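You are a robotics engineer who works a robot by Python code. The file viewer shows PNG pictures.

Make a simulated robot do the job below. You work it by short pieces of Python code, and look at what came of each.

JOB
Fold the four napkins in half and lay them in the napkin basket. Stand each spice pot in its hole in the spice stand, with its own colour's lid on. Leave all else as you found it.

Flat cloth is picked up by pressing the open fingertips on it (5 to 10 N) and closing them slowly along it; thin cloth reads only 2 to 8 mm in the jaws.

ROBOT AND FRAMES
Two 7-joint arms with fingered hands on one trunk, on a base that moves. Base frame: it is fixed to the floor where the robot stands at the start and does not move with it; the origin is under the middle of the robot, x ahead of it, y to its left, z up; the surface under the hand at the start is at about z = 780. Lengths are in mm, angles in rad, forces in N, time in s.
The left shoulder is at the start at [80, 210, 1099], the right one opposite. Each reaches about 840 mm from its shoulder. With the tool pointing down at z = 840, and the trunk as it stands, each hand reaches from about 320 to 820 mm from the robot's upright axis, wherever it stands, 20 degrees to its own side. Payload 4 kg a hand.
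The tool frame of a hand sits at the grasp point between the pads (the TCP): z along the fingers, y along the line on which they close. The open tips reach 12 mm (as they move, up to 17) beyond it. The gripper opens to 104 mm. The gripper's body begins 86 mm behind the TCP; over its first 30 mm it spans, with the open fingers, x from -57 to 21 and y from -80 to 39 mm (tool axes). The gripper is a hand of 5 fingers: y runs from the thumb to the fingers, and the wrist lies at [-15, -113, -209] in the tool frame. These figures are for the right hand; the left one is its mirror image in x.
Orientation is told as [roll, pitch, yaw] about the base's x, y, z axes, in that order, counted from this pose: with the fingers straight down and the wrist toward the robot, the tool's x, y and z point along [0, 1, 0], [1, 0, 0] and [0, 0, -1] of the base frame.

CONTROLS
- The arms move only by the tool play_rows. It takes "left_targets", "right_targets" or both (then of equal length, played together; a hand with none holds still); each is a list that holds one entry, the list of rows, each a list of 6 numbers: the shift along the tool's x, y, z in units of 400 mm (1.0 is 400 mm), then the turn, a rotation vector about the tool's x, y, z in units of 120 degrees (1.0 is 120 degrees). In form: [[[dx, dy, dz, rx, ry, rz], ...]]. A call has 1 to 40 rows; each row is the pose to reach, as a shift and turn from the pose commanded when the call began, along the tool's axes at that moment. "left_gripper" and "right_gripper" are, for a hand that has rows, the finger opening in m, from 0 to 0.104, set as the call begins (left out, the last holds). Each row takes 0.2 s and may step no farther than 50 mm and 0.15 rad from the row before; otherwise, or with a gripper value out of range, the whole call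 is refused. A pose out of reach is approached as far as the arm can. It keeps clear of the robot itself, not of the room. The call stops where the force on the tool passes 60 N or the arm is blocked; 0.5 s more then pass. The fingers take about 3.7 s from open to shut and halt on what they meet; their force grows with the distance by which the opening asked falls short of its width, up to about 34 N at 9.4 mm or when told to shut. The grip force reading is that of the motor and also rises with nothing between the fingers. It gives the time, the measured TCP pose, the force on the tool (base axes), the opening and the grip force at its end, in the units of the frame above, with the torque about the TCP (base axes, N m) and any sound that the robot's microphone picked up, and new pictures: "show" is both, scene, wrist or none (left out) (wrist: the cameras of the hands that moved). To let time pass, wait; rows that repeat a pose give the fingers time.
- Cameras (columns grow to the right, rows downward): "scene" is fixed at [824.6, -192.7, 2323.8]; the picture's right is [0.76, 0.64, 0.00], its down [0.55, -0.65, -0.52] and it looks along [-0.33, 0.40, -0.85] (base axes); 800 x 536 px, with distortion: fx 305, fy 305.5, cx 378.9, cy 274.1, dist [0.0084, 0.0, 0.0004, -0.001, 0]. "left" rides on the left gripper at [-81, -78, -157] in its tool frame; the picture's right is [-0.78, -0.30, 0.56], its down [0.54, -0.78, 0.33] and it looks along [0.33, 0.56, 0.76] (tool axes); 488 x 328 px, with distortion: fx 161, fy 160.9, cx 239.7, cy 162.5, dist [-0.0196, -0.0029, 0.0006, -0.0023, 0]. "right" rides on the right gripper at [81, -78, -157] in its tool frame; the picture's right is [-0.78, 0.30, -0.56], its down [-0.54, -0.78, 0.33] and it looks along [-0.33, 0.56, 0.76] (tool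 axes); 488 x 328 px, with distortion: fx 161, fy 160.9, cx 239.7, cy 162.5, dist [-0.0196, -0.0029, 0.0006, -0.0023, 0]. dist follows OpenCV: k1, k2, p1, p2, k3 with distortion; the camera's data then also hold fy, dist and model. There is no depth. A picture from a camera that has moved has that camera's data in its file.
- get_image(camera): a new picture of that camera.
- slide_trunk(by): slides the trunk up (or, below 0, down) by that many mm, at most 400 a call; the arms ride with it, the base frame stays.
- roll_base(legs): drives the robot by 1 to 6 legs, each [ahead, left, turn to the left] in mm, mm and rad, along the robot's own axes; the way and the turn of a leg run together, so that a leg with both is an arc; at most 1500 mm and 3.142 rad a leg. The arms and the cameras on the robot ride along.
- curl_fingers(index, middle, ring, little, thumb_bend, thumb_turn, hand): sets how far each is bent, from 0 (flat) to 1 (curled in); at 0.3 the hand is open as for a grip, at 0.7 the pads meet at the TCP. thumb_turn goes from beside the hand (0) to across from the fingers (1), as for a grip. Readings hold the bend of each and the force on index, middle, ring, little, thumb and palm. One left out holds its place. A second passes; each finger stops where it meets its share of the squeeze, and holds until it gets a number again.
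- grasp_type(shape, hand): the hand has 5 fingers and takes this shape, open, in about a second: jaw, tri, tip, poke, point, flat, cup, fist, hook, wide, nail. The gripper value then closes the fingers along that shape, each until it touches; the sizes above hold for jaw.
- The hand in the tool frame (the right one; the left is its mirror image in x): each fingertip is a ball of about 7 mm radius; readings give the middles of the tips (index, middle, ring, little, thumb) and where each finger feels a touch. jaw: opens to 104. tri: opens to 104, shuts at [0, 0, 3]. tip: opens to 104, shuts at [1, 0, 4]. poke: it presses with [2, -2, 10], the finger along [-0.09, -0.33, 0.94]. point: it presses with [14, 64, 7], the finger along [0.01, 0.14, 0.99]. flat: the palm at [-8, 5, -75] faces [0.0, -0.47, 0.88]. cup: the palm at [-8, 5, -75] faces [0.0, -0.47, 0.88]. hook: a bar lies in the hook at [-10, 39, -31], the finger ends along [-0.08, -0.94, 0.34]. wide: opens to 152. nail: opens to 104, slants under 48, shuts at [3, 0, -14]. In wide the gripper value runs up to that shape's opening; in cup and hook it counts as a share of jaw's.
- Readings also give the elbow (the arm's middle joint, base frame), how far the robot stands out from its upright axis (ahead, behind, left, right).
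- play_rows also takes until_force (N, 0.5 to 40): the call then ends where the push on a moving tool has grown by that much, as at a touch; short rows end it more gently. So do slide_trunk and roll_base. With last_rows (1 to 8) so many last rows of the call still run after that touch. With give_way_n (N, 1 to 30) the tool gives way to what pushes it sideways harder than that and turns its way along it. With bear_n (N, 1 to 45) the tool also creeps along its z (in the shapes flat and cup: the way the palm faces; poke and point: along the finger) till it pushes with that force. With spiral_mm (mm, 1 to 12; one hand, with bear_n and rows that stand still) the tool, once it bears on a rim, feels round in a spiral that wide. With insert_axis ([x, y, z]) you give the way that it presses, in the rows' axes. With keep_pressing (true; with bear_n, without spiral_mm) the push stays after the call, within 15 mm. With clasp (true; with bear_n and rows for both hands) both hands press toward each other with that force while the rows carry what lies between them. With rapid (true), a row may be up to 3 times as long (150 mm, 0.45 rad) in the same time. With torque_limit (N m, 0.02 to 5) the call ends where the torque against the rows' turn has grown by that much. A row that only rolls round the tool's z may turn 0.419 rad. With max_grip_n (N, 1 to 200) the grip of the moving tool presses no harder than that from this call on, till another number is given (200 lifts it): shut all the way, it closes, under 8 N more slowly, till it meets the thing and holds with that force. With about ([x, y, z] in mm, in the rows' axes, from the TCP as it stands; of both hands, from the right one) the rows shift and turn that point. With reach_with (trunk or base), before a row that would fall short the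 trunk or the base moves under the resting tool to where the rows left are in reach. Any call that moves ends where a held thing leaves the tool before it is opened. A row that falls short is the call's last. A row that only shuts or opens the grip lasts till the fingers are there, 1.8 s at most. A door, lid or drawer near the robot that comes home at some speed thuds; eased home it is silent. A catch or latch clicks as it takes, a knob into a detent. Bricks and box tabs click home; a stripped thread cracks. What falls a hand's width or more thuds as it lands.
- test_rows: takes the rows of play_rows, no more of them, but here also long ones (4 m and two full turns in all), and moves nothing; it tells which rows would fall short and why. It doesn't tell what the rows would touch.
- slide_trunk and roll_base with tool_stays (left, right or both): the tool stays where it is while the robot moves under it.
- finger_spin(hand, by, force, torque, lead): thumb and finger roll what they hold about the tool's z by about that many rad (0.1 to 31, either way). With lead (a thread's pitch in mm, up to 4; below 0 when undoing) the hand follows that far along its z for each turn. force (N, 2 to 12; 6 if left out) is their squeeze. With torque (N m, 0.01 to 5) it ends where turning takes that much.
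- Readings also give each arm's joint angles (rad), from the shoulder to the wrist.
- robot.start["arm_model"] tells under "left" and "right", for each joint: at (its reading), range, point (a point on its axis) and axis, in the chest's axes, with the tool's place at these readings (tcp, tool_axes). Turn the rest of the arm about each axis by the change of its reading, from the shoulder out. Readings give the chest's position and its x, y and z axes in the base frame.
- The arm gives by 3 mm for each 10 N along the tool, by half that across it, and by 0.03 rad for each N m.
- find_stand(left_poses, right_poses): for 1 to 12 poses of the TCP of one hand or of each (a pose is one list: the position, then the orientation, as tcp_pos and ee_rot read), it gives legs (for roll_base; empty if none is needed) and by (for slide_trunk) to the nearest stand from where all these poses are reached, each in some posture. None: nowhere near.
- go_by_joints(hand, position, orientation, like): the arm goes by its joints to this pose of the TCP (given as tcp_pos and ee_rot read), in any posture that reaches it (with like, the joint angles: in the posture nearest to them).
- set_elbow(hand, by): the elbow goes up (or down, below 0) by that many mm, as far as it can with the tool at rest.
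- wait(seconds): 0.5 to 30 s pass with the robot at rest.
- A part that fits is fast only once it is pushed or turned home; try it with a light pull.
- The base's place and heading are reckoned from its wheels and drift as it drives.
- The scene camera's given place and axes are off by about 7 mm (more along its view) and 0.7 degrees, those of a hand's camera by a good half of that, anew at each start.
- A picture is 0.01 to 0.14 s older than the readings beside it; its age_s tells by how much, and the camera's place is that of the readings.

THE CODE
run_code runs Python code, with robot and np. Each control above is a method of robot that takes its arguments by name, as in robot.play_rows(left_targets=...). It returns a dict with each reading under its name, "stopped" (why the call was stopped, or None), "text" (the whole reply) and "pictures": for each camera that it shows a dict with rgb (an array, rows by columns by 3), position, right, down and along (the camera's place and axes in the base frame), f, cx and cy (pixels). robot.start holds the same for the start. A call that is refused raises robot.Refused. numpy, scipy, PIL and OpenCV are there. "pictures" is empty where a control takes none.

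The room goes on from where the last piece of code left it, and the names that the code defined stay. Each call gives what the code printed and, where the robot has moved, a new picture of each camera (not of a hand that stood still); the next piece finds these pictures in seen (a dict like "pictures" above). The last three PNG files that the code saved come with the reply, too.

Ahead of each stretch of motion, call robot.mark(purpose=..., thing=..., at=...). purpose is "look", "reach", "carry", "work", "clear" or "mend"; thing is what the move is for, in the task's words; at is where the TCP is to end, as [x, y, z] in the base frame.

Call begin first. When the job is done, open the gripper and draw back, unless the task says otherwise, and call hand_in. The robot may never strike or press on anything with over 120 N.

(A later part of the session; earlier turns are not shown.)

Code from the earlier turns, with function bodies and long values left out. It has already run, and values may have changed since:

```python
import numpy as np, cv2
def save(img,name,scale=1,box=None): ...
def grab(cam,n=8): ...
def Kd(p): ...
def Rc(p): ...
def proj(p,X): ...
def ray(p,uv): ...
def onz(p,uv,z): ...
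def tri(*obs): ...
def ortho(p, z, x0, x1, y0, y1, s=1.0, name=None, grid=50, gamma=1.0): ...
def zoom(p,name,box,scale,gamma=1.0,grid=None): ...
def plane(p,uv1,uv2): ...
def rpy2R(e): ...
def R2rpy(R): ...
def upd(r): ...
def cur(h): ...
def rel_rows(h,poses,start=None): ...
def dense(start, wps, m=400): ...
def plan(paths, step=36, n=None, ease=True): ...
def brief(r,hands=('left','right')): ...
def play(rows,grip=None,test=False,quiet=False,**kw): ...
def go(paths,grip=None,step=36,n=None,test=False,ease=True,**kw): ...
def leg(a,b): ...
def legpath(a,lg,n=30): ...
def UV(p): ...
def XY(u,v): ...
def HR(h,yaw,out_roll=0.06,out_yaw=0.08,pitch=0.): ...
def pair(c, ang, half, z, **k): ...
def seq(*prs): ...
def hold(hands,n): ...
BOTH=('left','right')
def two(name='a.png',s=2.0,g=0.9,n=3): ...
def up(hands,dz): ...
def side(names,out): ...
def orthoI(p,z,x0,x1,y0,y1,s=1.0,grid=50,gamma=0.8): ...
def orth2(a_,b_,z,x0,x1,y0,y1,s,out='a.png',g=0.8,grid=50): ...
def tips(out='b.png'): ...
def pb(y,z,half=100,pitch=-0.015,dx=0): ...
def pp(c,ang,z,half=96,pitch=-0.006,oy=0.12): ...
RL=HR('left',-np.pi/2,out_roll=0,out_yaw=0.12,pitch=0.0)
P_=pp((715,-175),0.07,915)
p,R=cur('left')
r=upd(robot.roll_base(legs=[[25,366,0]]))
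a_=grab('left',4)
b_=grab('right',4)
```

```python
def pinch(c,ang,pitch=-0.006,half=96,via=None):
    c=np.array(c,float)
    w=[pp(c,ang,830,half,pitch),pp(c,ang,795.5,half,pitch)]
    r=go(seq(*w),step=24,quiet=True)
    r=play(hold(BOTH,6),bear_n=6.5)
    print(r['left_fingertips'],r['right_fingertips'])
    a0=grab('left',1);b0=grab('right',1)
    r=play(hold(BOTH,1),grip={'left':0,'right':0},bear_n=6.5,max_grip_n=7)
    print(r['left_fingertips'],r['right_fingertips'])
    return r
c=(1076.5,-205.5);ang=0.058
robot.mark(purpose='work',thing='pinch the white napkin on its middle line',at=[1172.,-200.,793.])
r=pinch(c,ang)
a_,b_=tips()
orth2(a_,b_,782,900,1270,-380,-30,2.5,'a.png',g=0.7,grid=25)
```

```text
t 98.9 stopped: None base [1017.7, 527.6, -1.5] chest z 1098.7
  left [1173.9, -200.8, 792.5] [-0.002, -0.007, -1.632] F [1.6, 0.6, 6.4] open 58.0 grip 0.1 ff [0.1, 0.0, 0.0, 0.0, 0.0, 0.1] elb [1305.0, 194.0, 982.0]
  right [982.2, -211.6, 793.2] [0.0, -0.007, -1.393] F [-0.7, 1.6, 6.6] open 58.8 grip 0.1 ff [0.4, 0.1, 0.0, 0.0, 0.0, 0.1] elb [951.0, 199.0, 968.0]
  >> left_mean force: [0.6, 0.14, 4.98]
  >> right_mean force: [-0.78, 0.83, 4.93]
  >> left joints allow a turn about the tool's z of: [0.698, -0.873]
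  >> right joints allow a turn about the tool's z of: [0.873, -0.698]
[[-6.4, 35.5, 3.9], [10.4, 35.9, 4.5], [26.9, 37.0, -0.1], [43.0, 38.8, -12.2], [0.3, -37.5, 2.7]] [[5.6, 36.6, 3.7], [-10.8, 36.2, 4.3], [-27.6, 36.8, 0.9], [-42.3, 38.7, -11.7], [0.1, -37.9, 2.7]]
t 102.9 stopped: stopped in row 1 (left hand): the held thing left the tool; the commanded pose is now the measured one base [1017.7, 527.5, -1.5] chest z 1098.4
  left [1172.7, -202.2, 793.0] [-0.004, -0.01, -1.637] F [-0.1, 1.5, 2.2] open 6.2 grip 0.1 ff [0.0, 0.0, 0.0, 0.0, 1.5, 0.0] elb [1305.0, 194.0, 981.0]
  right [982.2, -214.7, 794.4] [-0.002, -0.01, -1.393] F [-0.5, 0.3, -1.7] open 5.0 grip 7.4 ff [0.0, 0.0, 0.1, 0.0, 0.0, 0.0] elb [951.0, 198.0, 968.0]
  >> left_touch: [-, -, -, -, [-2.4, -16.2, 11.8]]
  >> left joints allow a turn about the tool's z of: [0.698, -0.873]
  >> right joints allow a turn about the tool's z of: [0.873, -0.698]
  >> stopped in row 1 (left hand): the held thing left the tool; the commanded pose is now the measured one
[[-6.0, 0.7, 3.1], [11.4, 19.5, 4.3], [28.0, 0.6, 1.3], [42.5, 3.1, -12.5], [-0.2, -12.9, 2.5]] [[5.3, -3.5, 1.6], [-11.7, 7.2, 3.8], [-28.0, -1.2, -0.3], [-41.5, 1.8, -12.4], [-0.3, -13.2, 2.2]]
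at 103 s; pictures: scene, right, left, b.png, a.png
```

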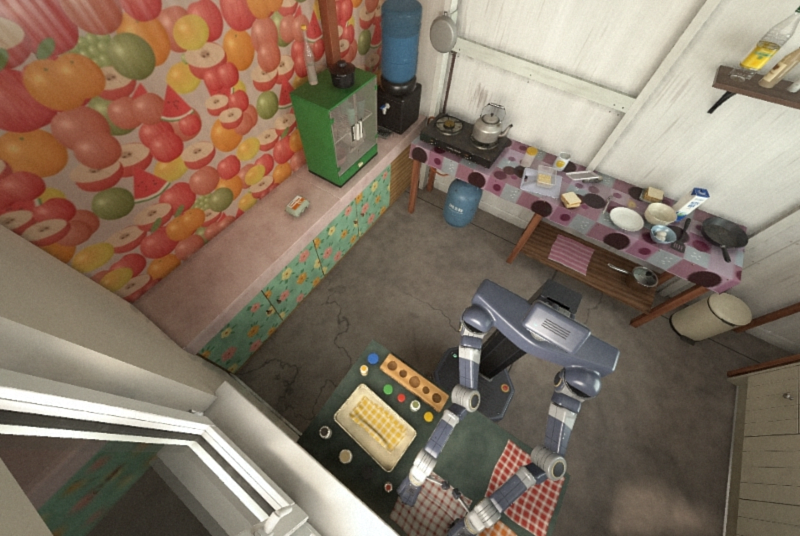

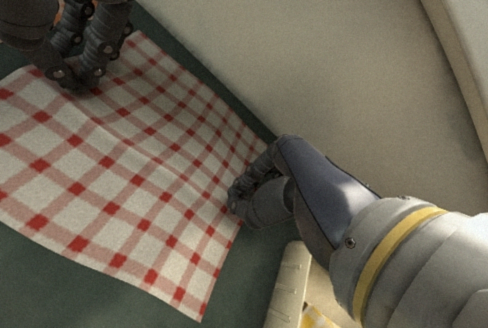

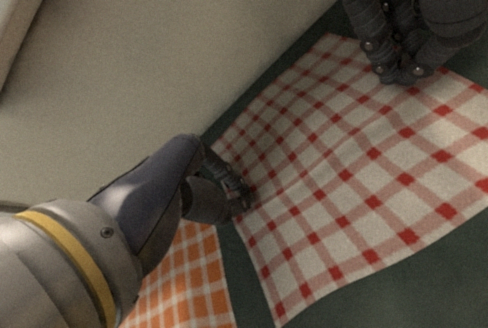

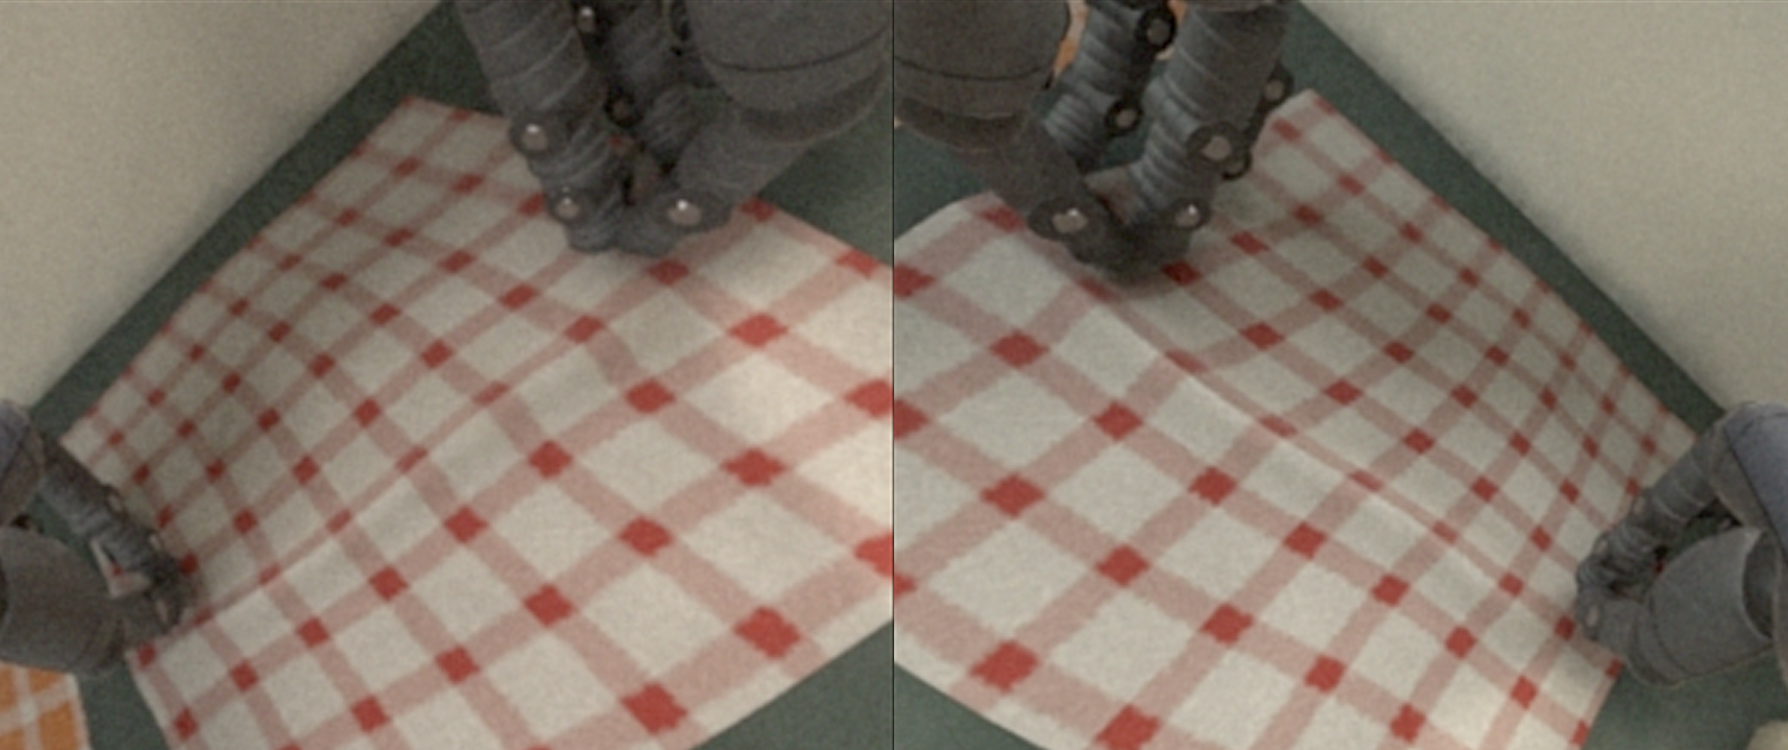

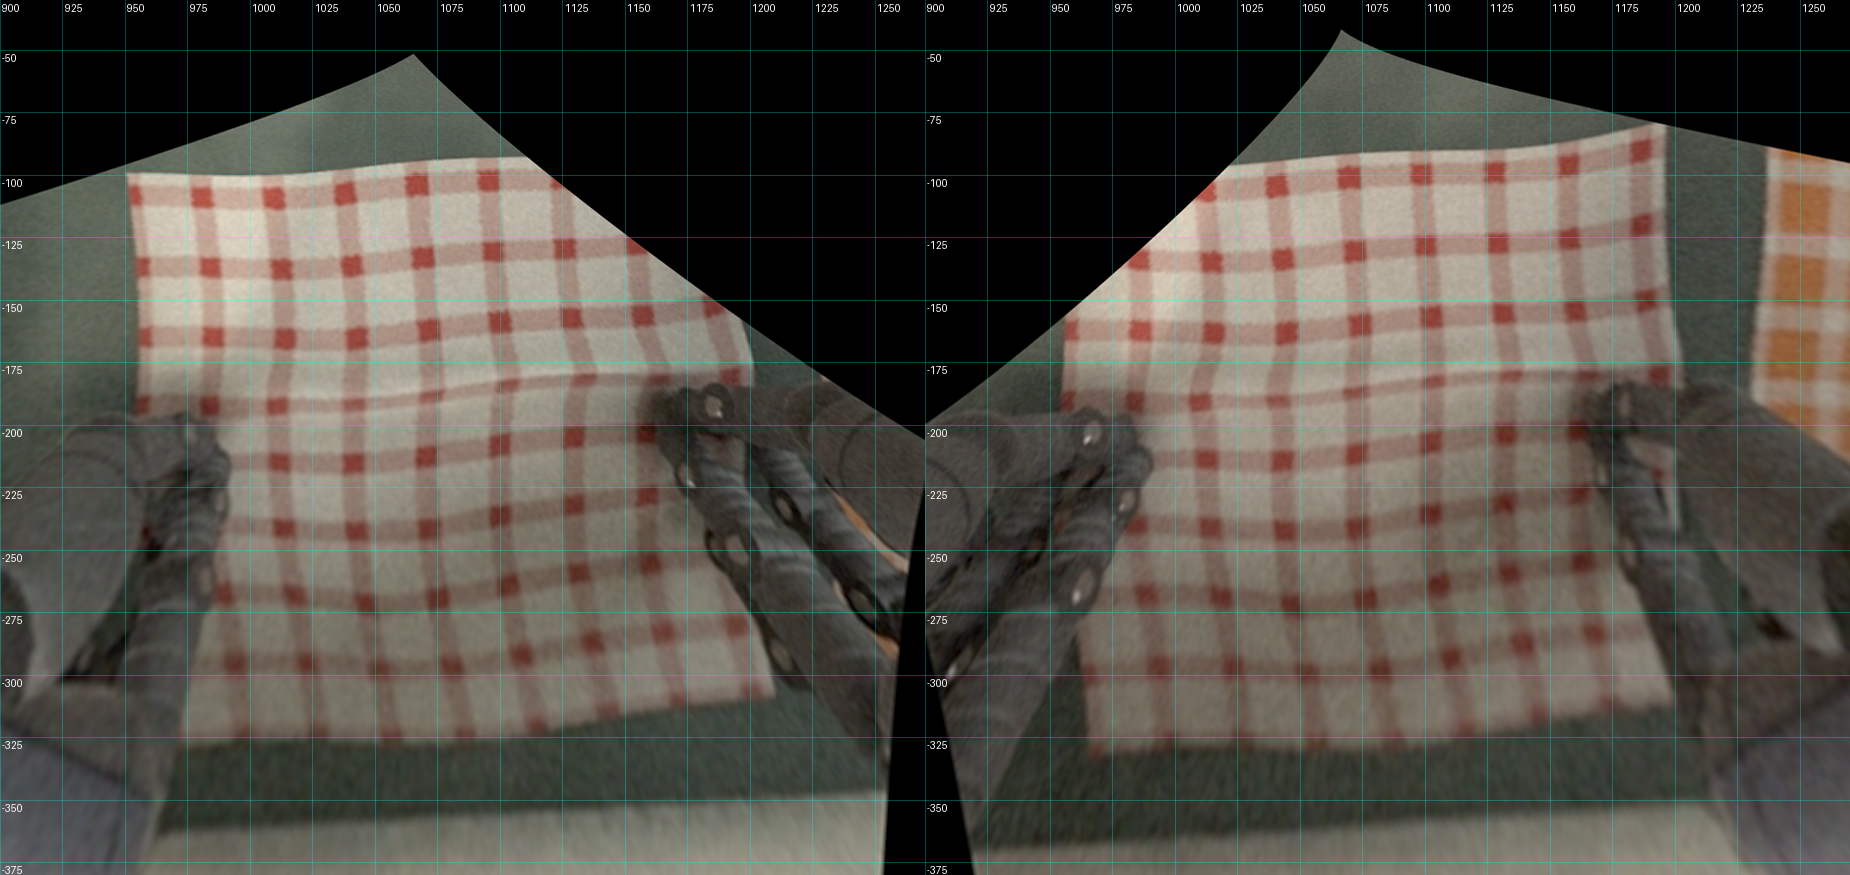

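```python
robot.mark(purpose='mend',thing='pinch the white napkin again',at=[1172.,-200.,793.])
r=go(up(BOTH,16),n=3,quiet=True)
print(r['left_gripper_force'],r['right_gripper_force'])
a_,b_=tips('c.png')
c=(1077,-206.5);ang=0.066
rows=plan(seq(pp(c,ang,795,96,-0.010)),n=3); rows={h:[cur(h)]*6+rows[h] for h in BOTH}
r=play(rows,grip={'left':52,'right':52},quiet=True)
r=play(hold(BOTH,7),bear_n=9)
print(r['left_fingertips'],r['right_fingertips'])
a0=grab('left',1);b0=grab('right',1)
orth2(a0,b0,782,900,1270,-380,-30,2.5,'a.png',g=0.7,grid=25)
```

```text
6.7 7.2
t 109.2 stopped: None base [1017.7, 527.6, -1.5] chest z 1098.6
  left [1172.6, -200.8, 792.8] [-0.004, -0.014, -1.628] F [0.8, 1.7, 8.1] open 51.9 grip 0.1 ff [0.0, 0.0, 0.0, 0.0, 0.0, 0.1] elb [1304.0, 195.0, 980.0]
  right [981.0, -212.8, 793.4] [0.0, -0.007, -1.388] F [-0.8, 1.1, 8.1] open 52.2 grip 0.0 ff [0.0, 0.1, 0.0, 0.0, 0.0, 0.1] elb [949.0, 198.0, 968.0]
  >> left_mean force: [0.11, 1.13, 7.21]
  >> right_mean force: [-1.09, 0.33, 7.06]
  >> left joints allow a turn about the tool's z of: [0.698, -0.873]
  >> right joints allow a turn about the tool's z of: [0.873, -0.698]
[[-5.7, 32.6, 4.3], [11.0, 32.7, 4.2], [27.4, 32.9, 0.4], [43.4, 34.3, -12.2], [-0.7, -35.4, 2.7]] [[6.5, 33.2, 3.4], [-11.5, 33.0, 4.3], [-26.6, 32.8, 0.0], [-42.3, 36.0, -13.0], [0.3, -33.6, 4.2]]
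at 109 s; pictures: scene, right, left, c.png, a.png
```

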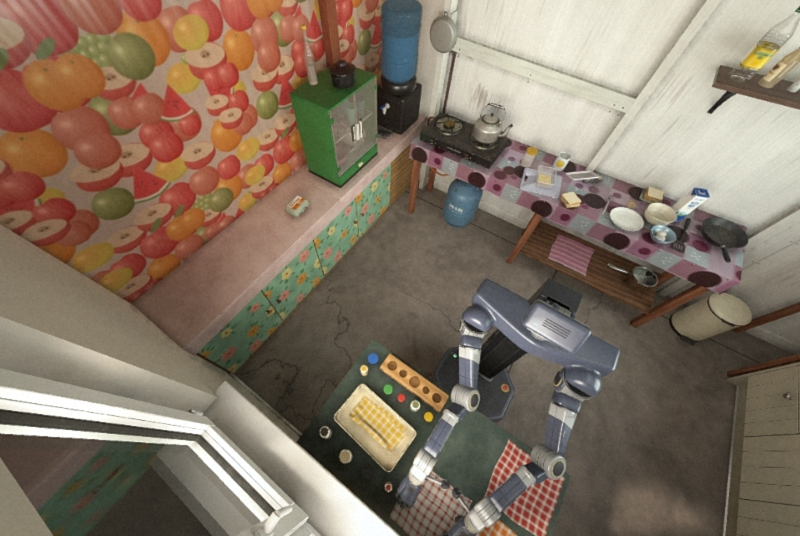

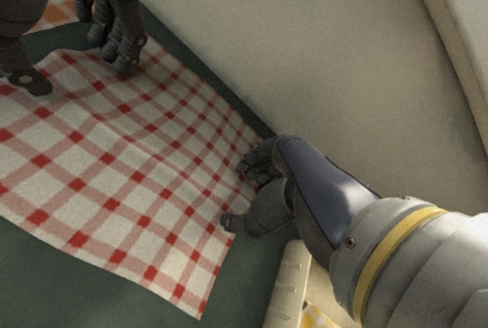

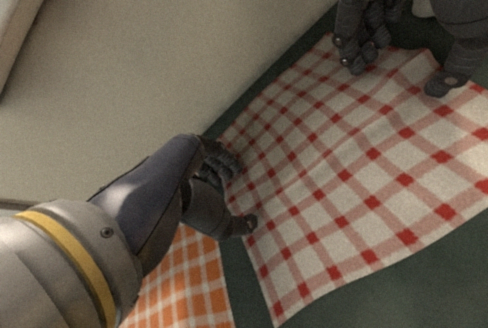

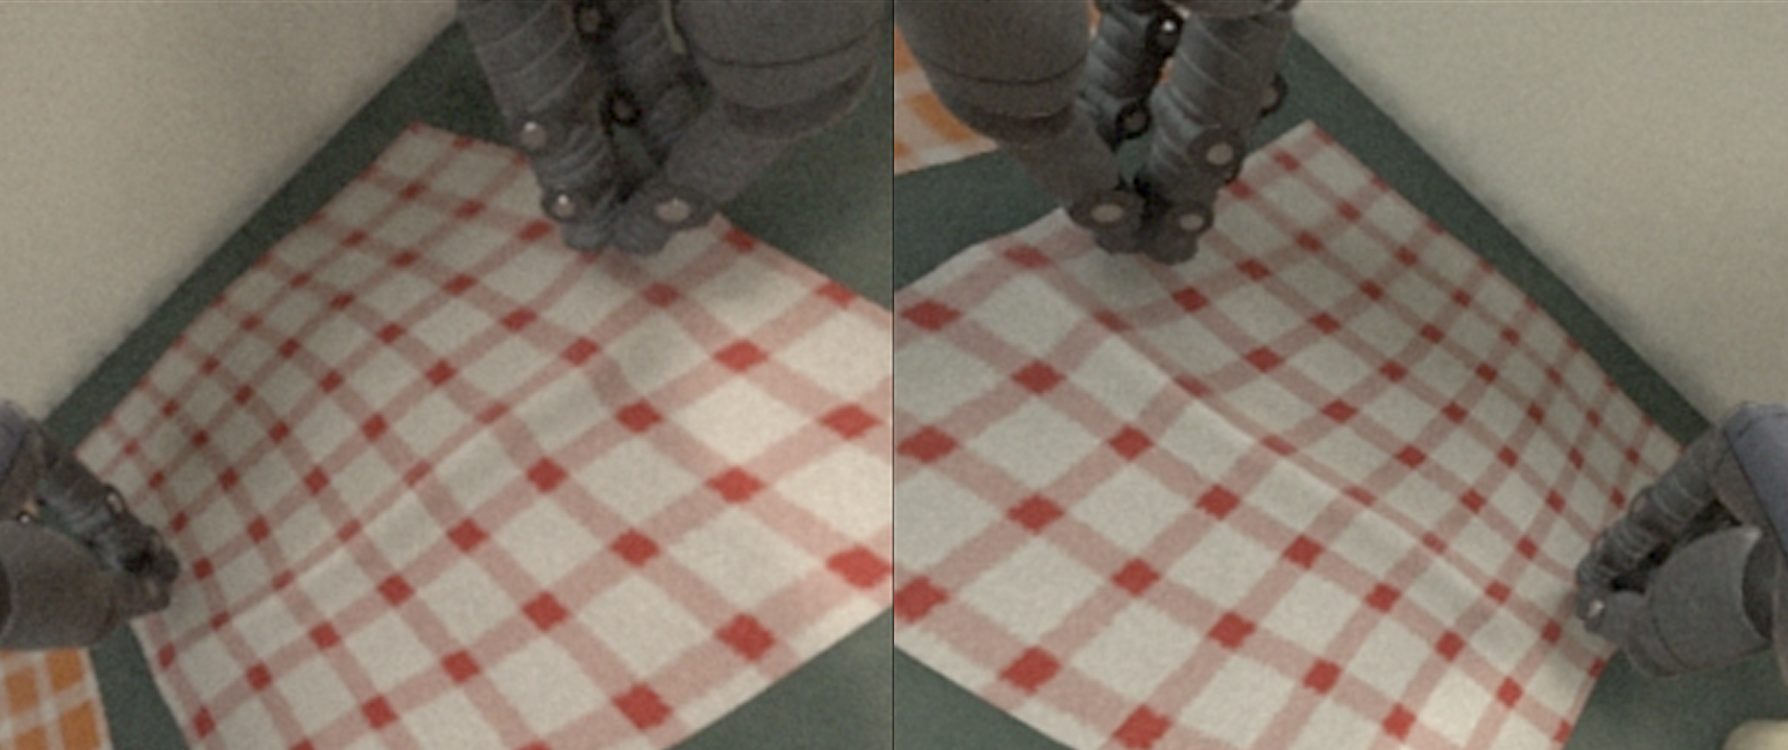

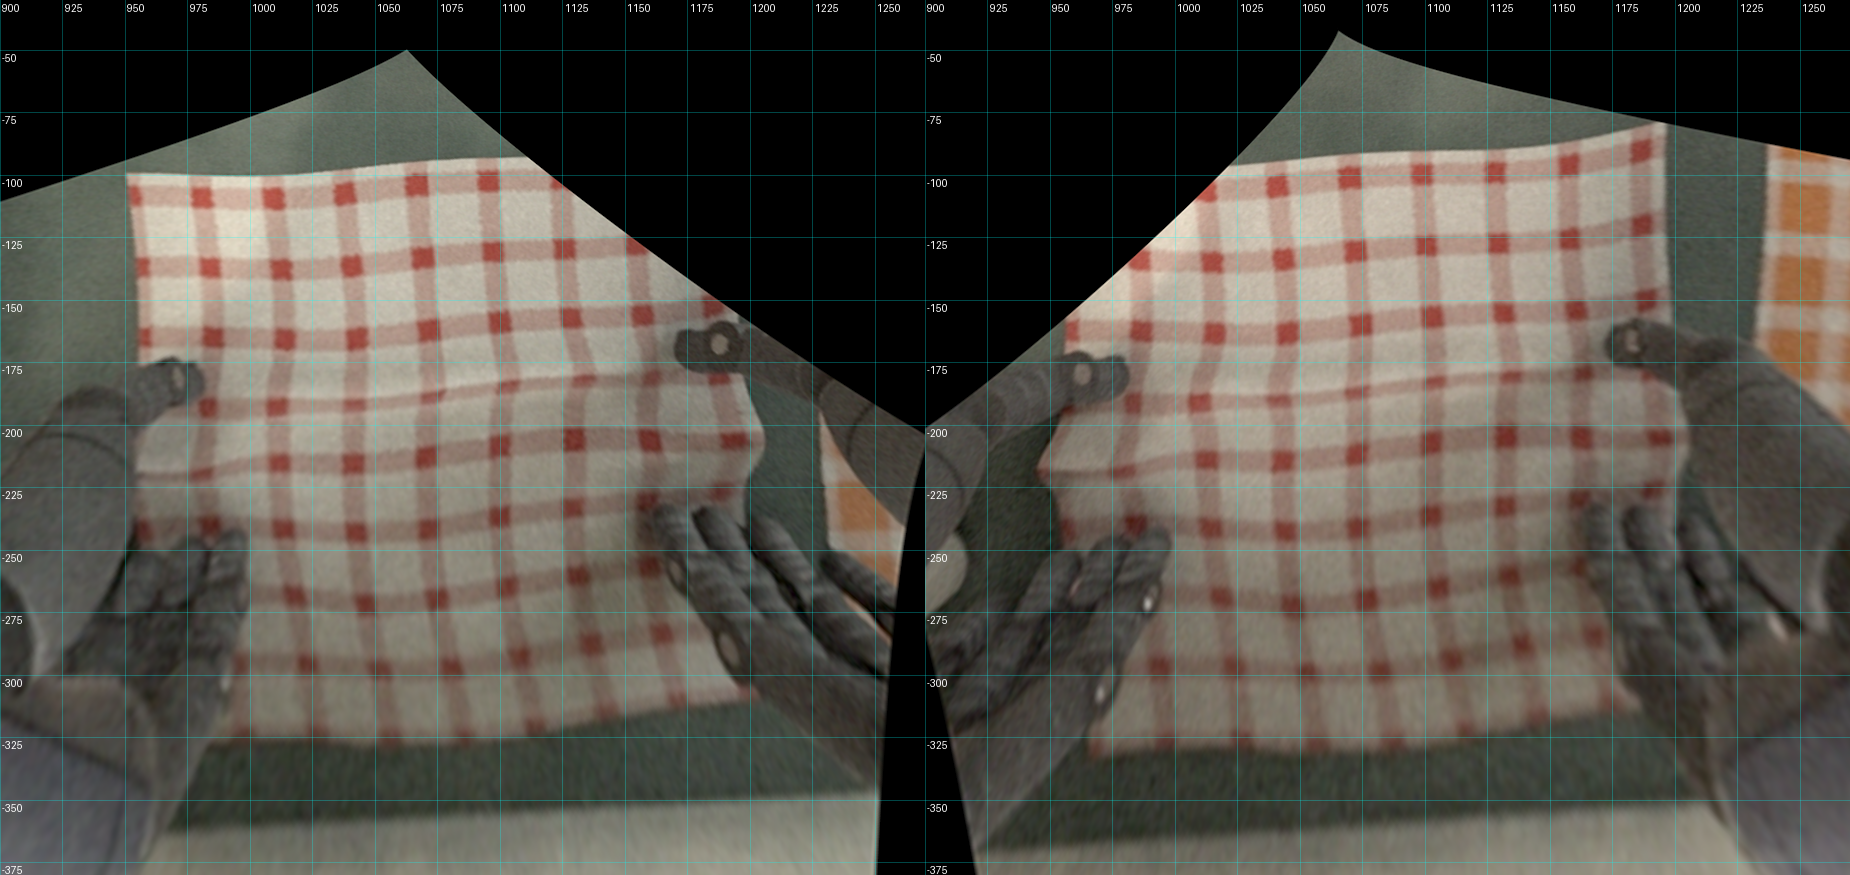

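```python
robot.mark(purpose='work',thing='pinch the white napkin on its middle line',at=[1172.,-200.,793.])
r=play(hold(BOTH,1),grip={'left':0,'right':0},max_grip_n=7.5)
print(r['left_fingertips'],r['right_fingertips'])
a_,b_=tips()
orth2(a_,b_,782,900,1270,-380,-30,2.5,'a.png',g=0.7,grid=25)
```

```text
t 112.4 stopped: stopped in row 1 (right hand): the held thing left the tool; the commanded pose is now the measured one base [1017.7, 527.5, -1.5] chest z 1098.5
  left [1172.3, -200.9, 792.8] [-0.002, -0.01, -1.628] F [1.0, 1.9, 1.7] open 15.0 grip 7.1 ff [0.0, 0.0, 0.0, 0.0, 0.1, 0.0] elb [1305.0, 195.0, 979.0]
  right [981.4, -214.6, 793.8] [-0.002, -0.009, -1.384] F [0.4, -0.6, 0.9] open 11.2 grip 0.0 ff [0.0, 0.0, 0.0, 0.0, 0.0, 0.0] elb [949.0, 198.0, 968.0]
  >> left_mean force: [0.4, 1.59, 8.54]
  >> right_mean force: [-0.98, 0.87, 7.43]
  >> left joints allow a turn about the tool's z of: [0.698, -0.873]
  >> right joints allow a turn about the tool's z of: [0.873, -0.698]
  >> stopped in row 1 (right hand): the held thing left the tool; the commanded pose is now the measured one
[[-5.9, -3.8, 1.9], [10.8, 21.4, 3.4], [28.1, 7.0, -0.2], [42.8, 9.1, -11.8], [-0.5, -16.9, 1.6]] [[6.0, 7.9, 4.0], [-10.8, 0.1, 4.0], [-28.0, -0.5, 0.0], [-43.1, 1.0, -11.5], [0.6, -27.7, 3.0]]
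at 113 s; pictures: scene, right, left, b.png, a.png
```

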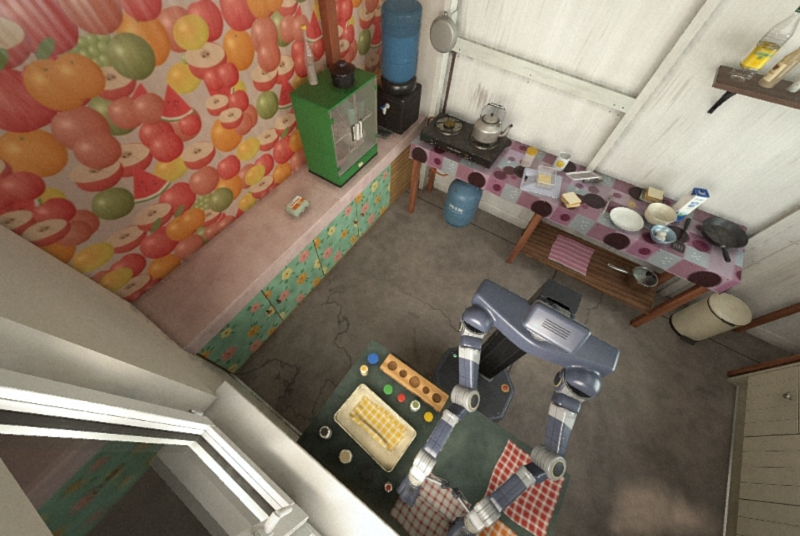

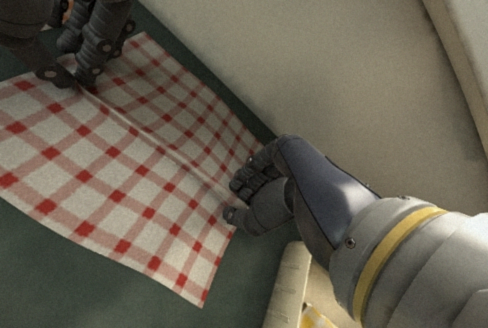

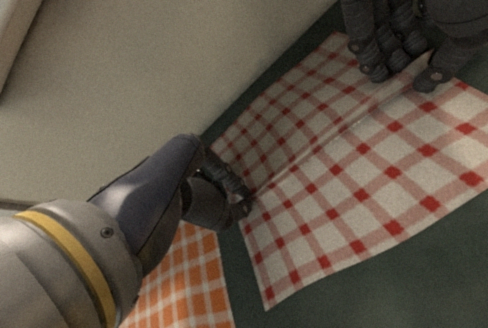

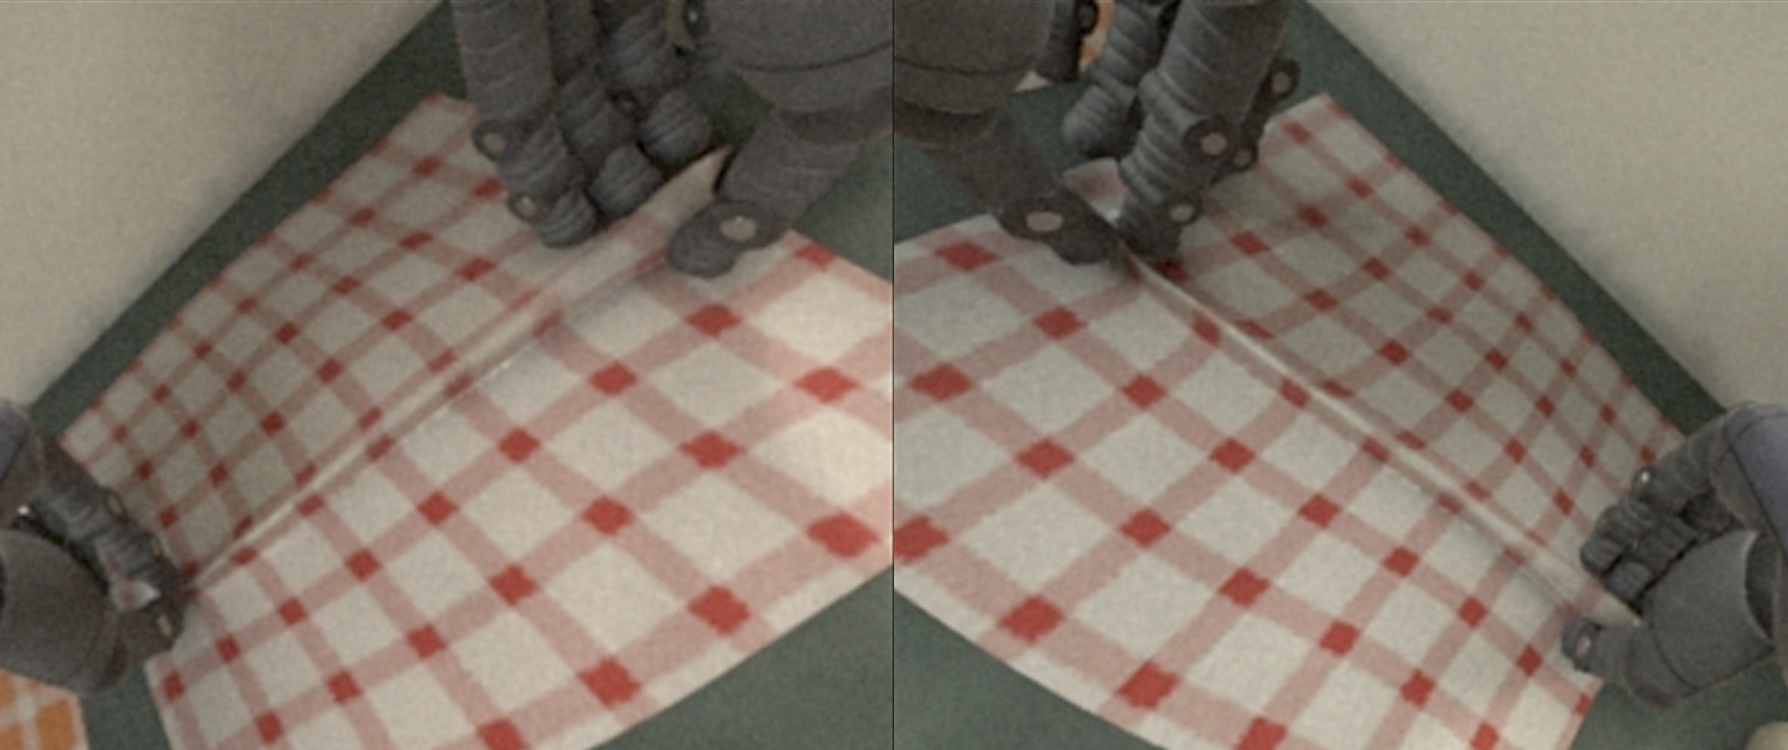

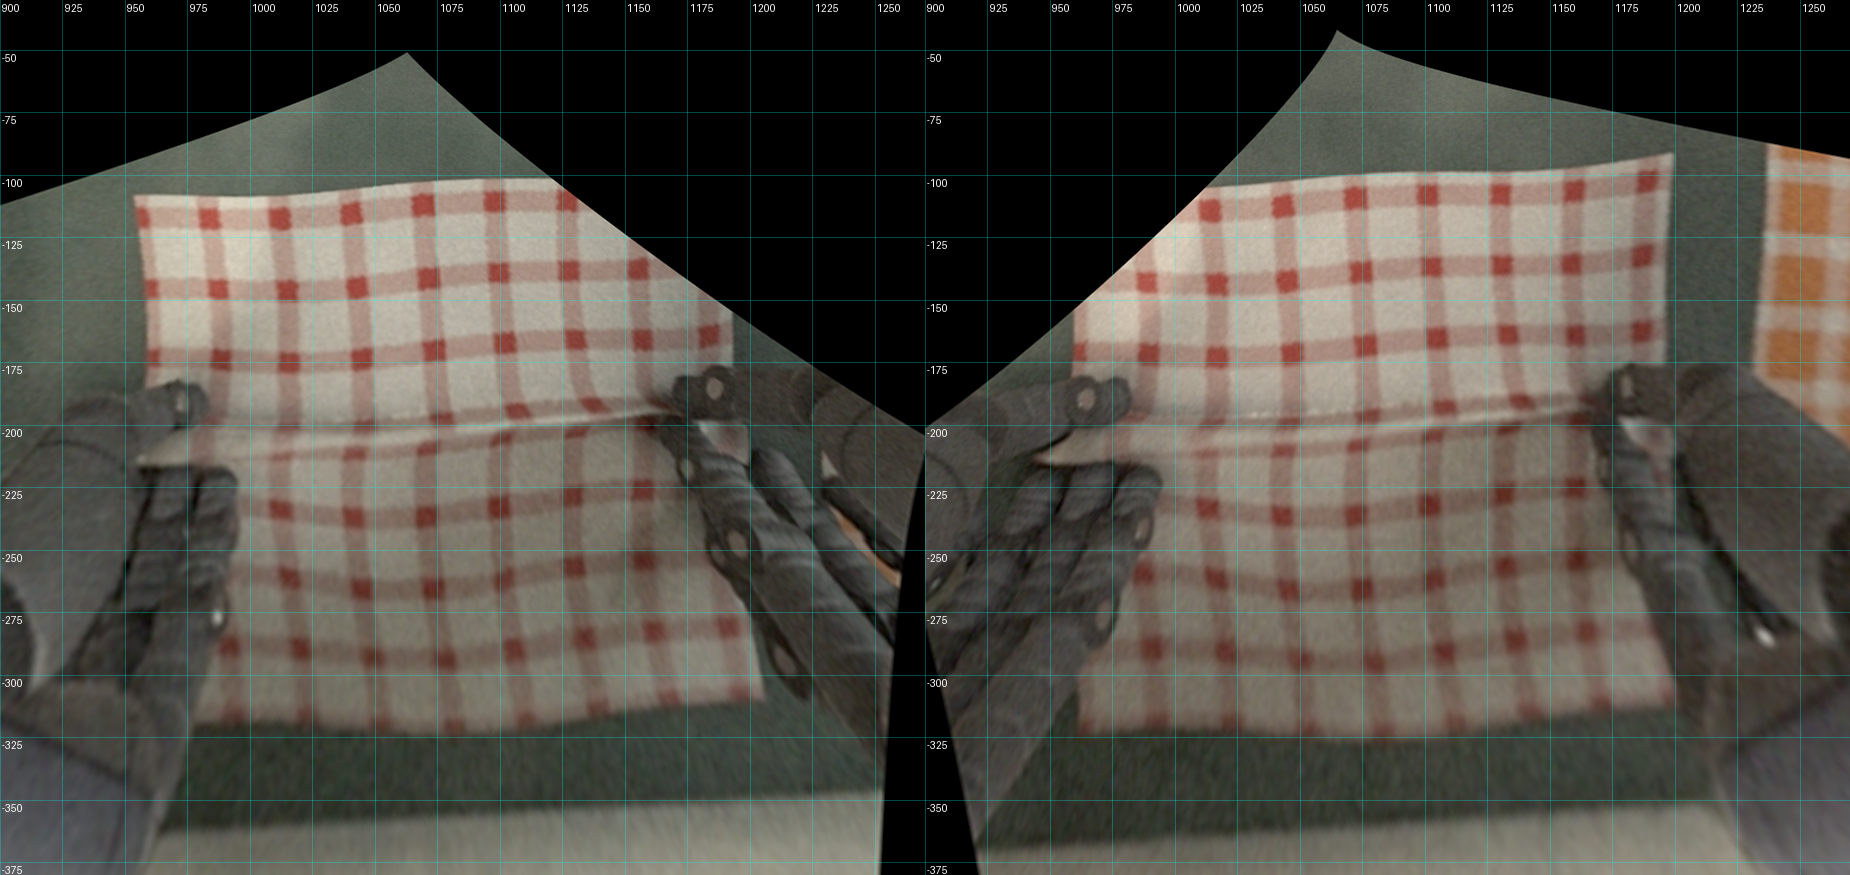

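```python
r=go(up(BOTH,2),n=6,grip={'left':0,'right':0},max_grip_n=10)
print(r['left_fingertips'],r['right_fingertips'])
a_,b_=tips()
orth2(a_,b_,782,900,1270,-380,-30,2.5,'a.png',g=0.7,grid=25)
```

```text
t 114.6 stopped: None base [1017.7, 527.6, -1.5] chest z 1098.6
  left [1172.4, -200.6, 794.4] [0.0, -0.01, -1.628] F [1.2, 1.5, 0.5] open 8.3 grip 10.1 ff [0.0, 0.1, 0.0, 0.0, 0.0, 0.0] elb [1305.0, 195.0, 980.0]
  right [981.5, -213.6, 794.7] [-0.002, -0.009, -1.384] F [0.6, 0.7, 1.8] open 0.6 grip 9.9 ff [0.1, 0.1, 0.0, 0.1, 0.0, 0.1] elb [950.0, 198.0, 967.0]
  >> left joints allow a turn about the tool's z of: [0.698, -0.873]
  >> right joints allow a turn about the tool's z of: [0.873, -0.698]
[[-4.4, -1.1, 2.7], [10.8, 16.1, 2.7], [27.6, 1.4, 0.2], [42.7, 4.0, -13.0], [0.3, -14.7, 2.1]] [[6.2, 1.0, 3.2], [-11.3, -0.9, 4.5], [-28.0, -0.5, 0.0], [-43.1, 1.0, -11.5], [1.5, -14.3, 2.4]]
at 115 s; pictures: scene, right, left, b.png, a.png
```

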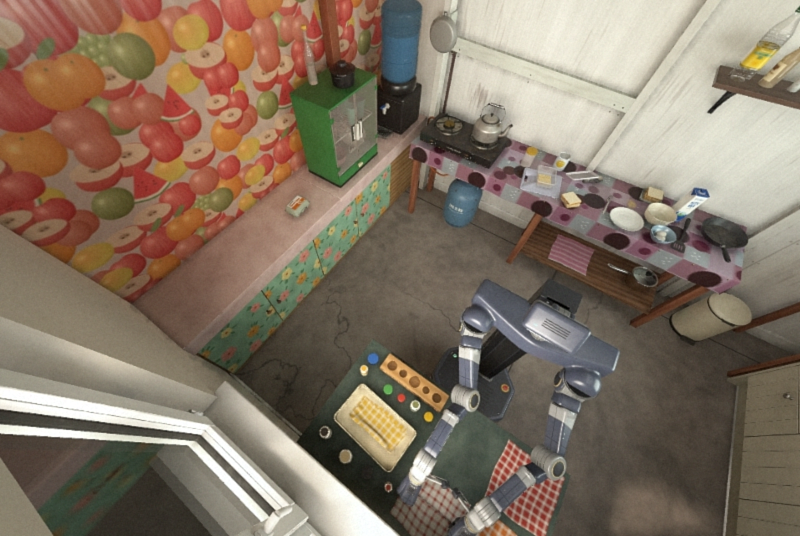

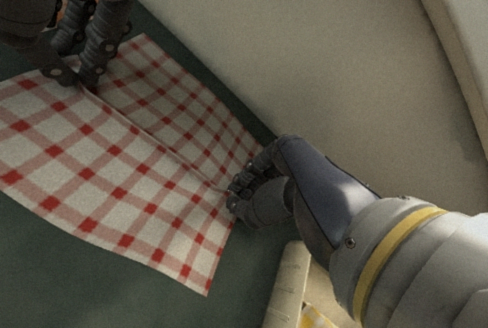

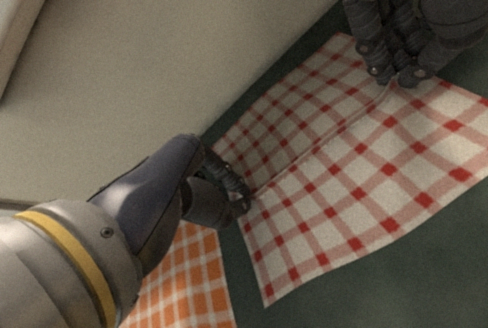

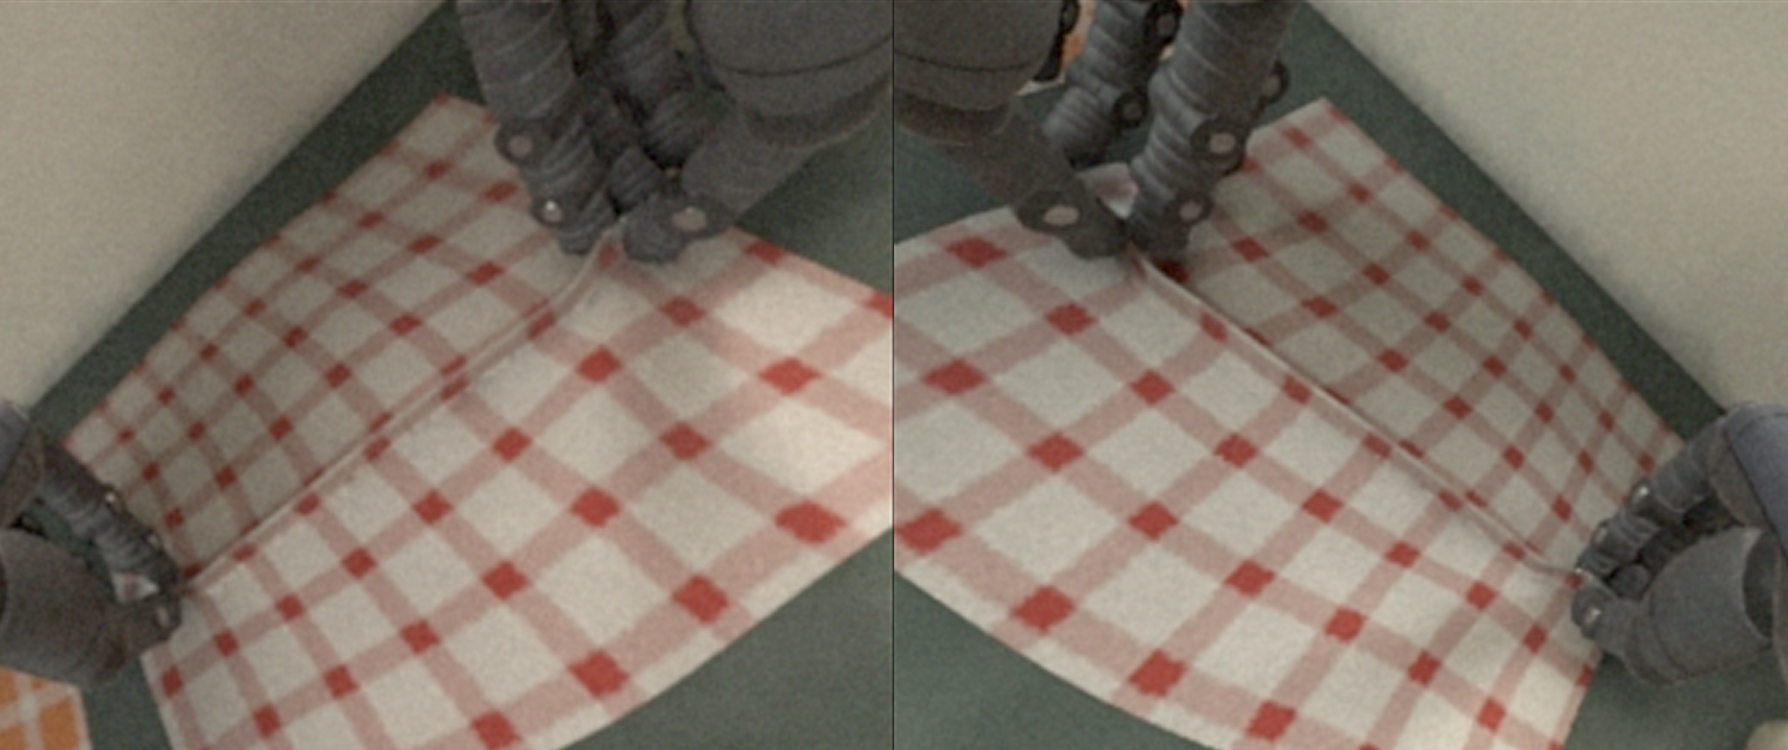

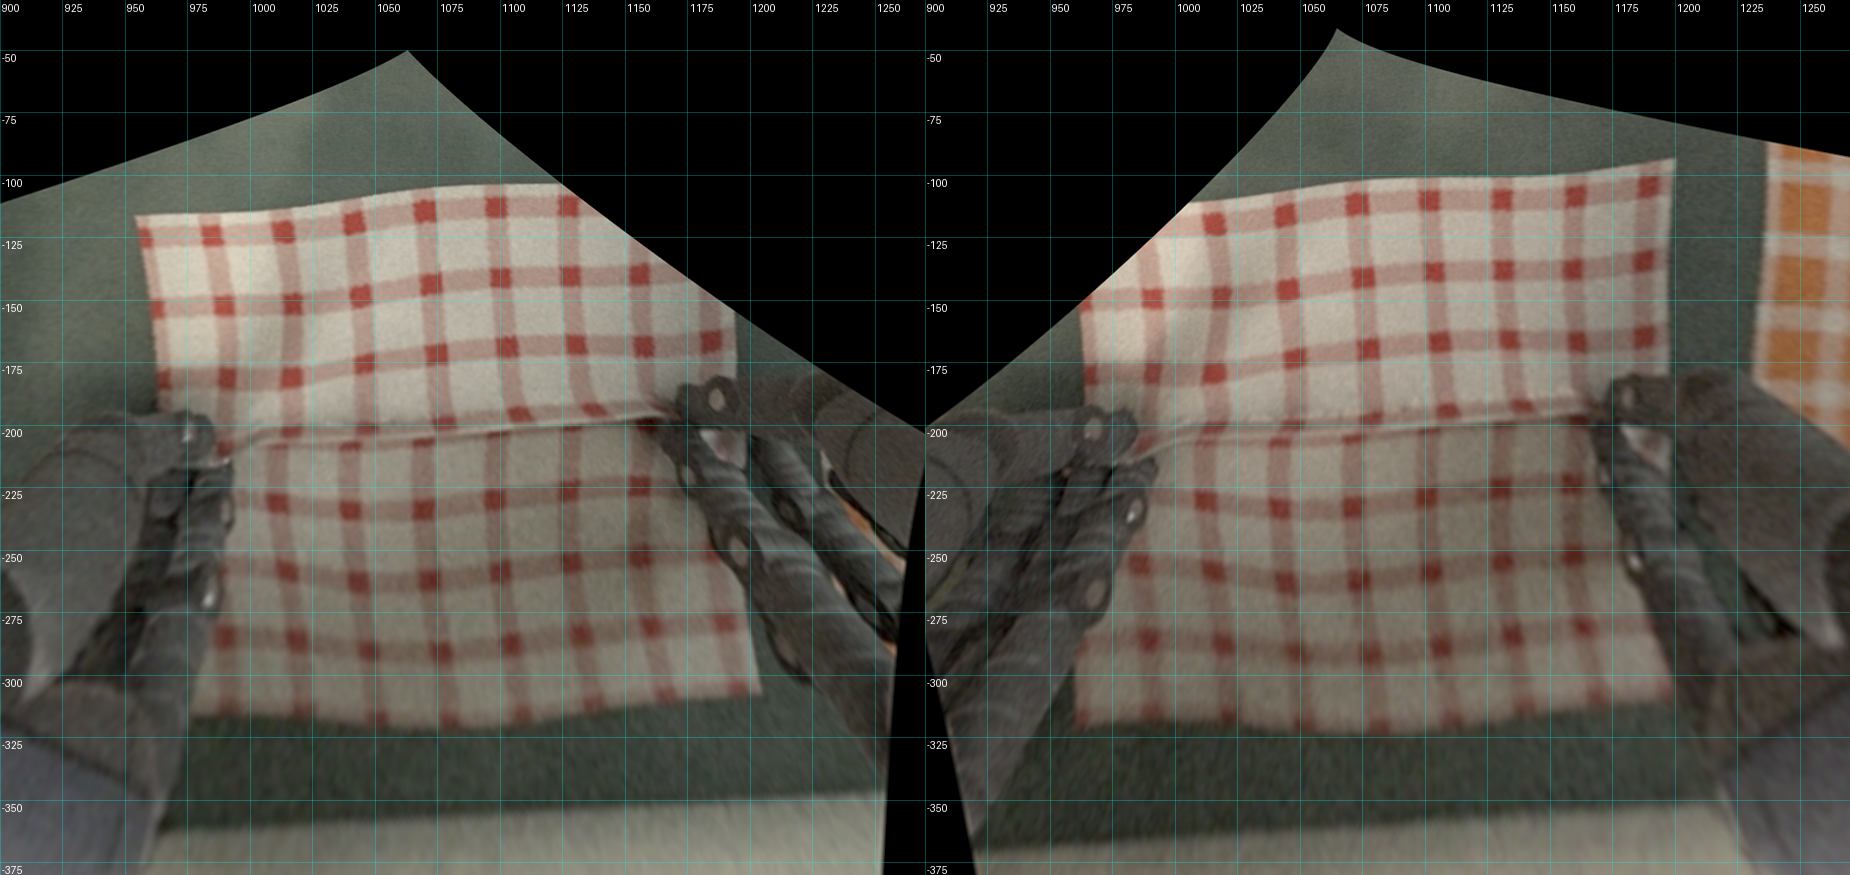

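```python
robot.mark(purpose='work',thing='fold the white napkin: lift it by its middle line',at=[1175.,-25.,968.])
r=go(seq(pp((1077,-207),0.066,850,96.5,-0.01),pp((1077,-200),0.06,920,98,-0.01),pp((1077,-140),0.03,962,98.5,-0.01),pp((1077,-28),-0.02,968,98.5,-0.01)),step=20)
print(r['left_fingertips'],r['right_fingertips'])
a_,b_=tips()
```

```text
t 118.7 stopped: None base [1017.7, 527.6, -1.5] chest z 1098.2
  left [1175.9, -29.1, 966.8] [0.002, -0.01, -1.71] F [-3.3, -0.3, -1.8] open 8.0 grip 10.0 ff [0.1, 0.0, 0.0, 0.0, 0.1, 0.0] elb [1394.0, 232.0, 993.0]
  right [979.8, -25.6, 967.8] [0.002, -0.009, -1.471] F [1.4, 1.4, -1.4] open 0.6 grip 9.9 ff [0.0, 0.1, 0.0, 0.1, 0.1, 0.1] elb [1028.0, 279.0, 955.0]
  >> left joints allow a turn about the tool's z of: [2.094, -2.269]
  >> right joints allow a turn about the tool's z of: [1.92, -2.443]
[[-6.4, -0.1, 3.5], [10.8, 16.1, 2.7], [27.6, 1.4, 0.2], [42.7, 4.0, -13.0], [0.2, -12.2, 1.1]] [[6.2, 1.0, 3.2], [-11.3, -0.9, 4.5], [-28.0, -0.5, 0.0], [-43.1, 1.0, -11.5], [1.5, -14.3, 2.4]]
at 120 s; pictures: scene, right, left, b.png
```

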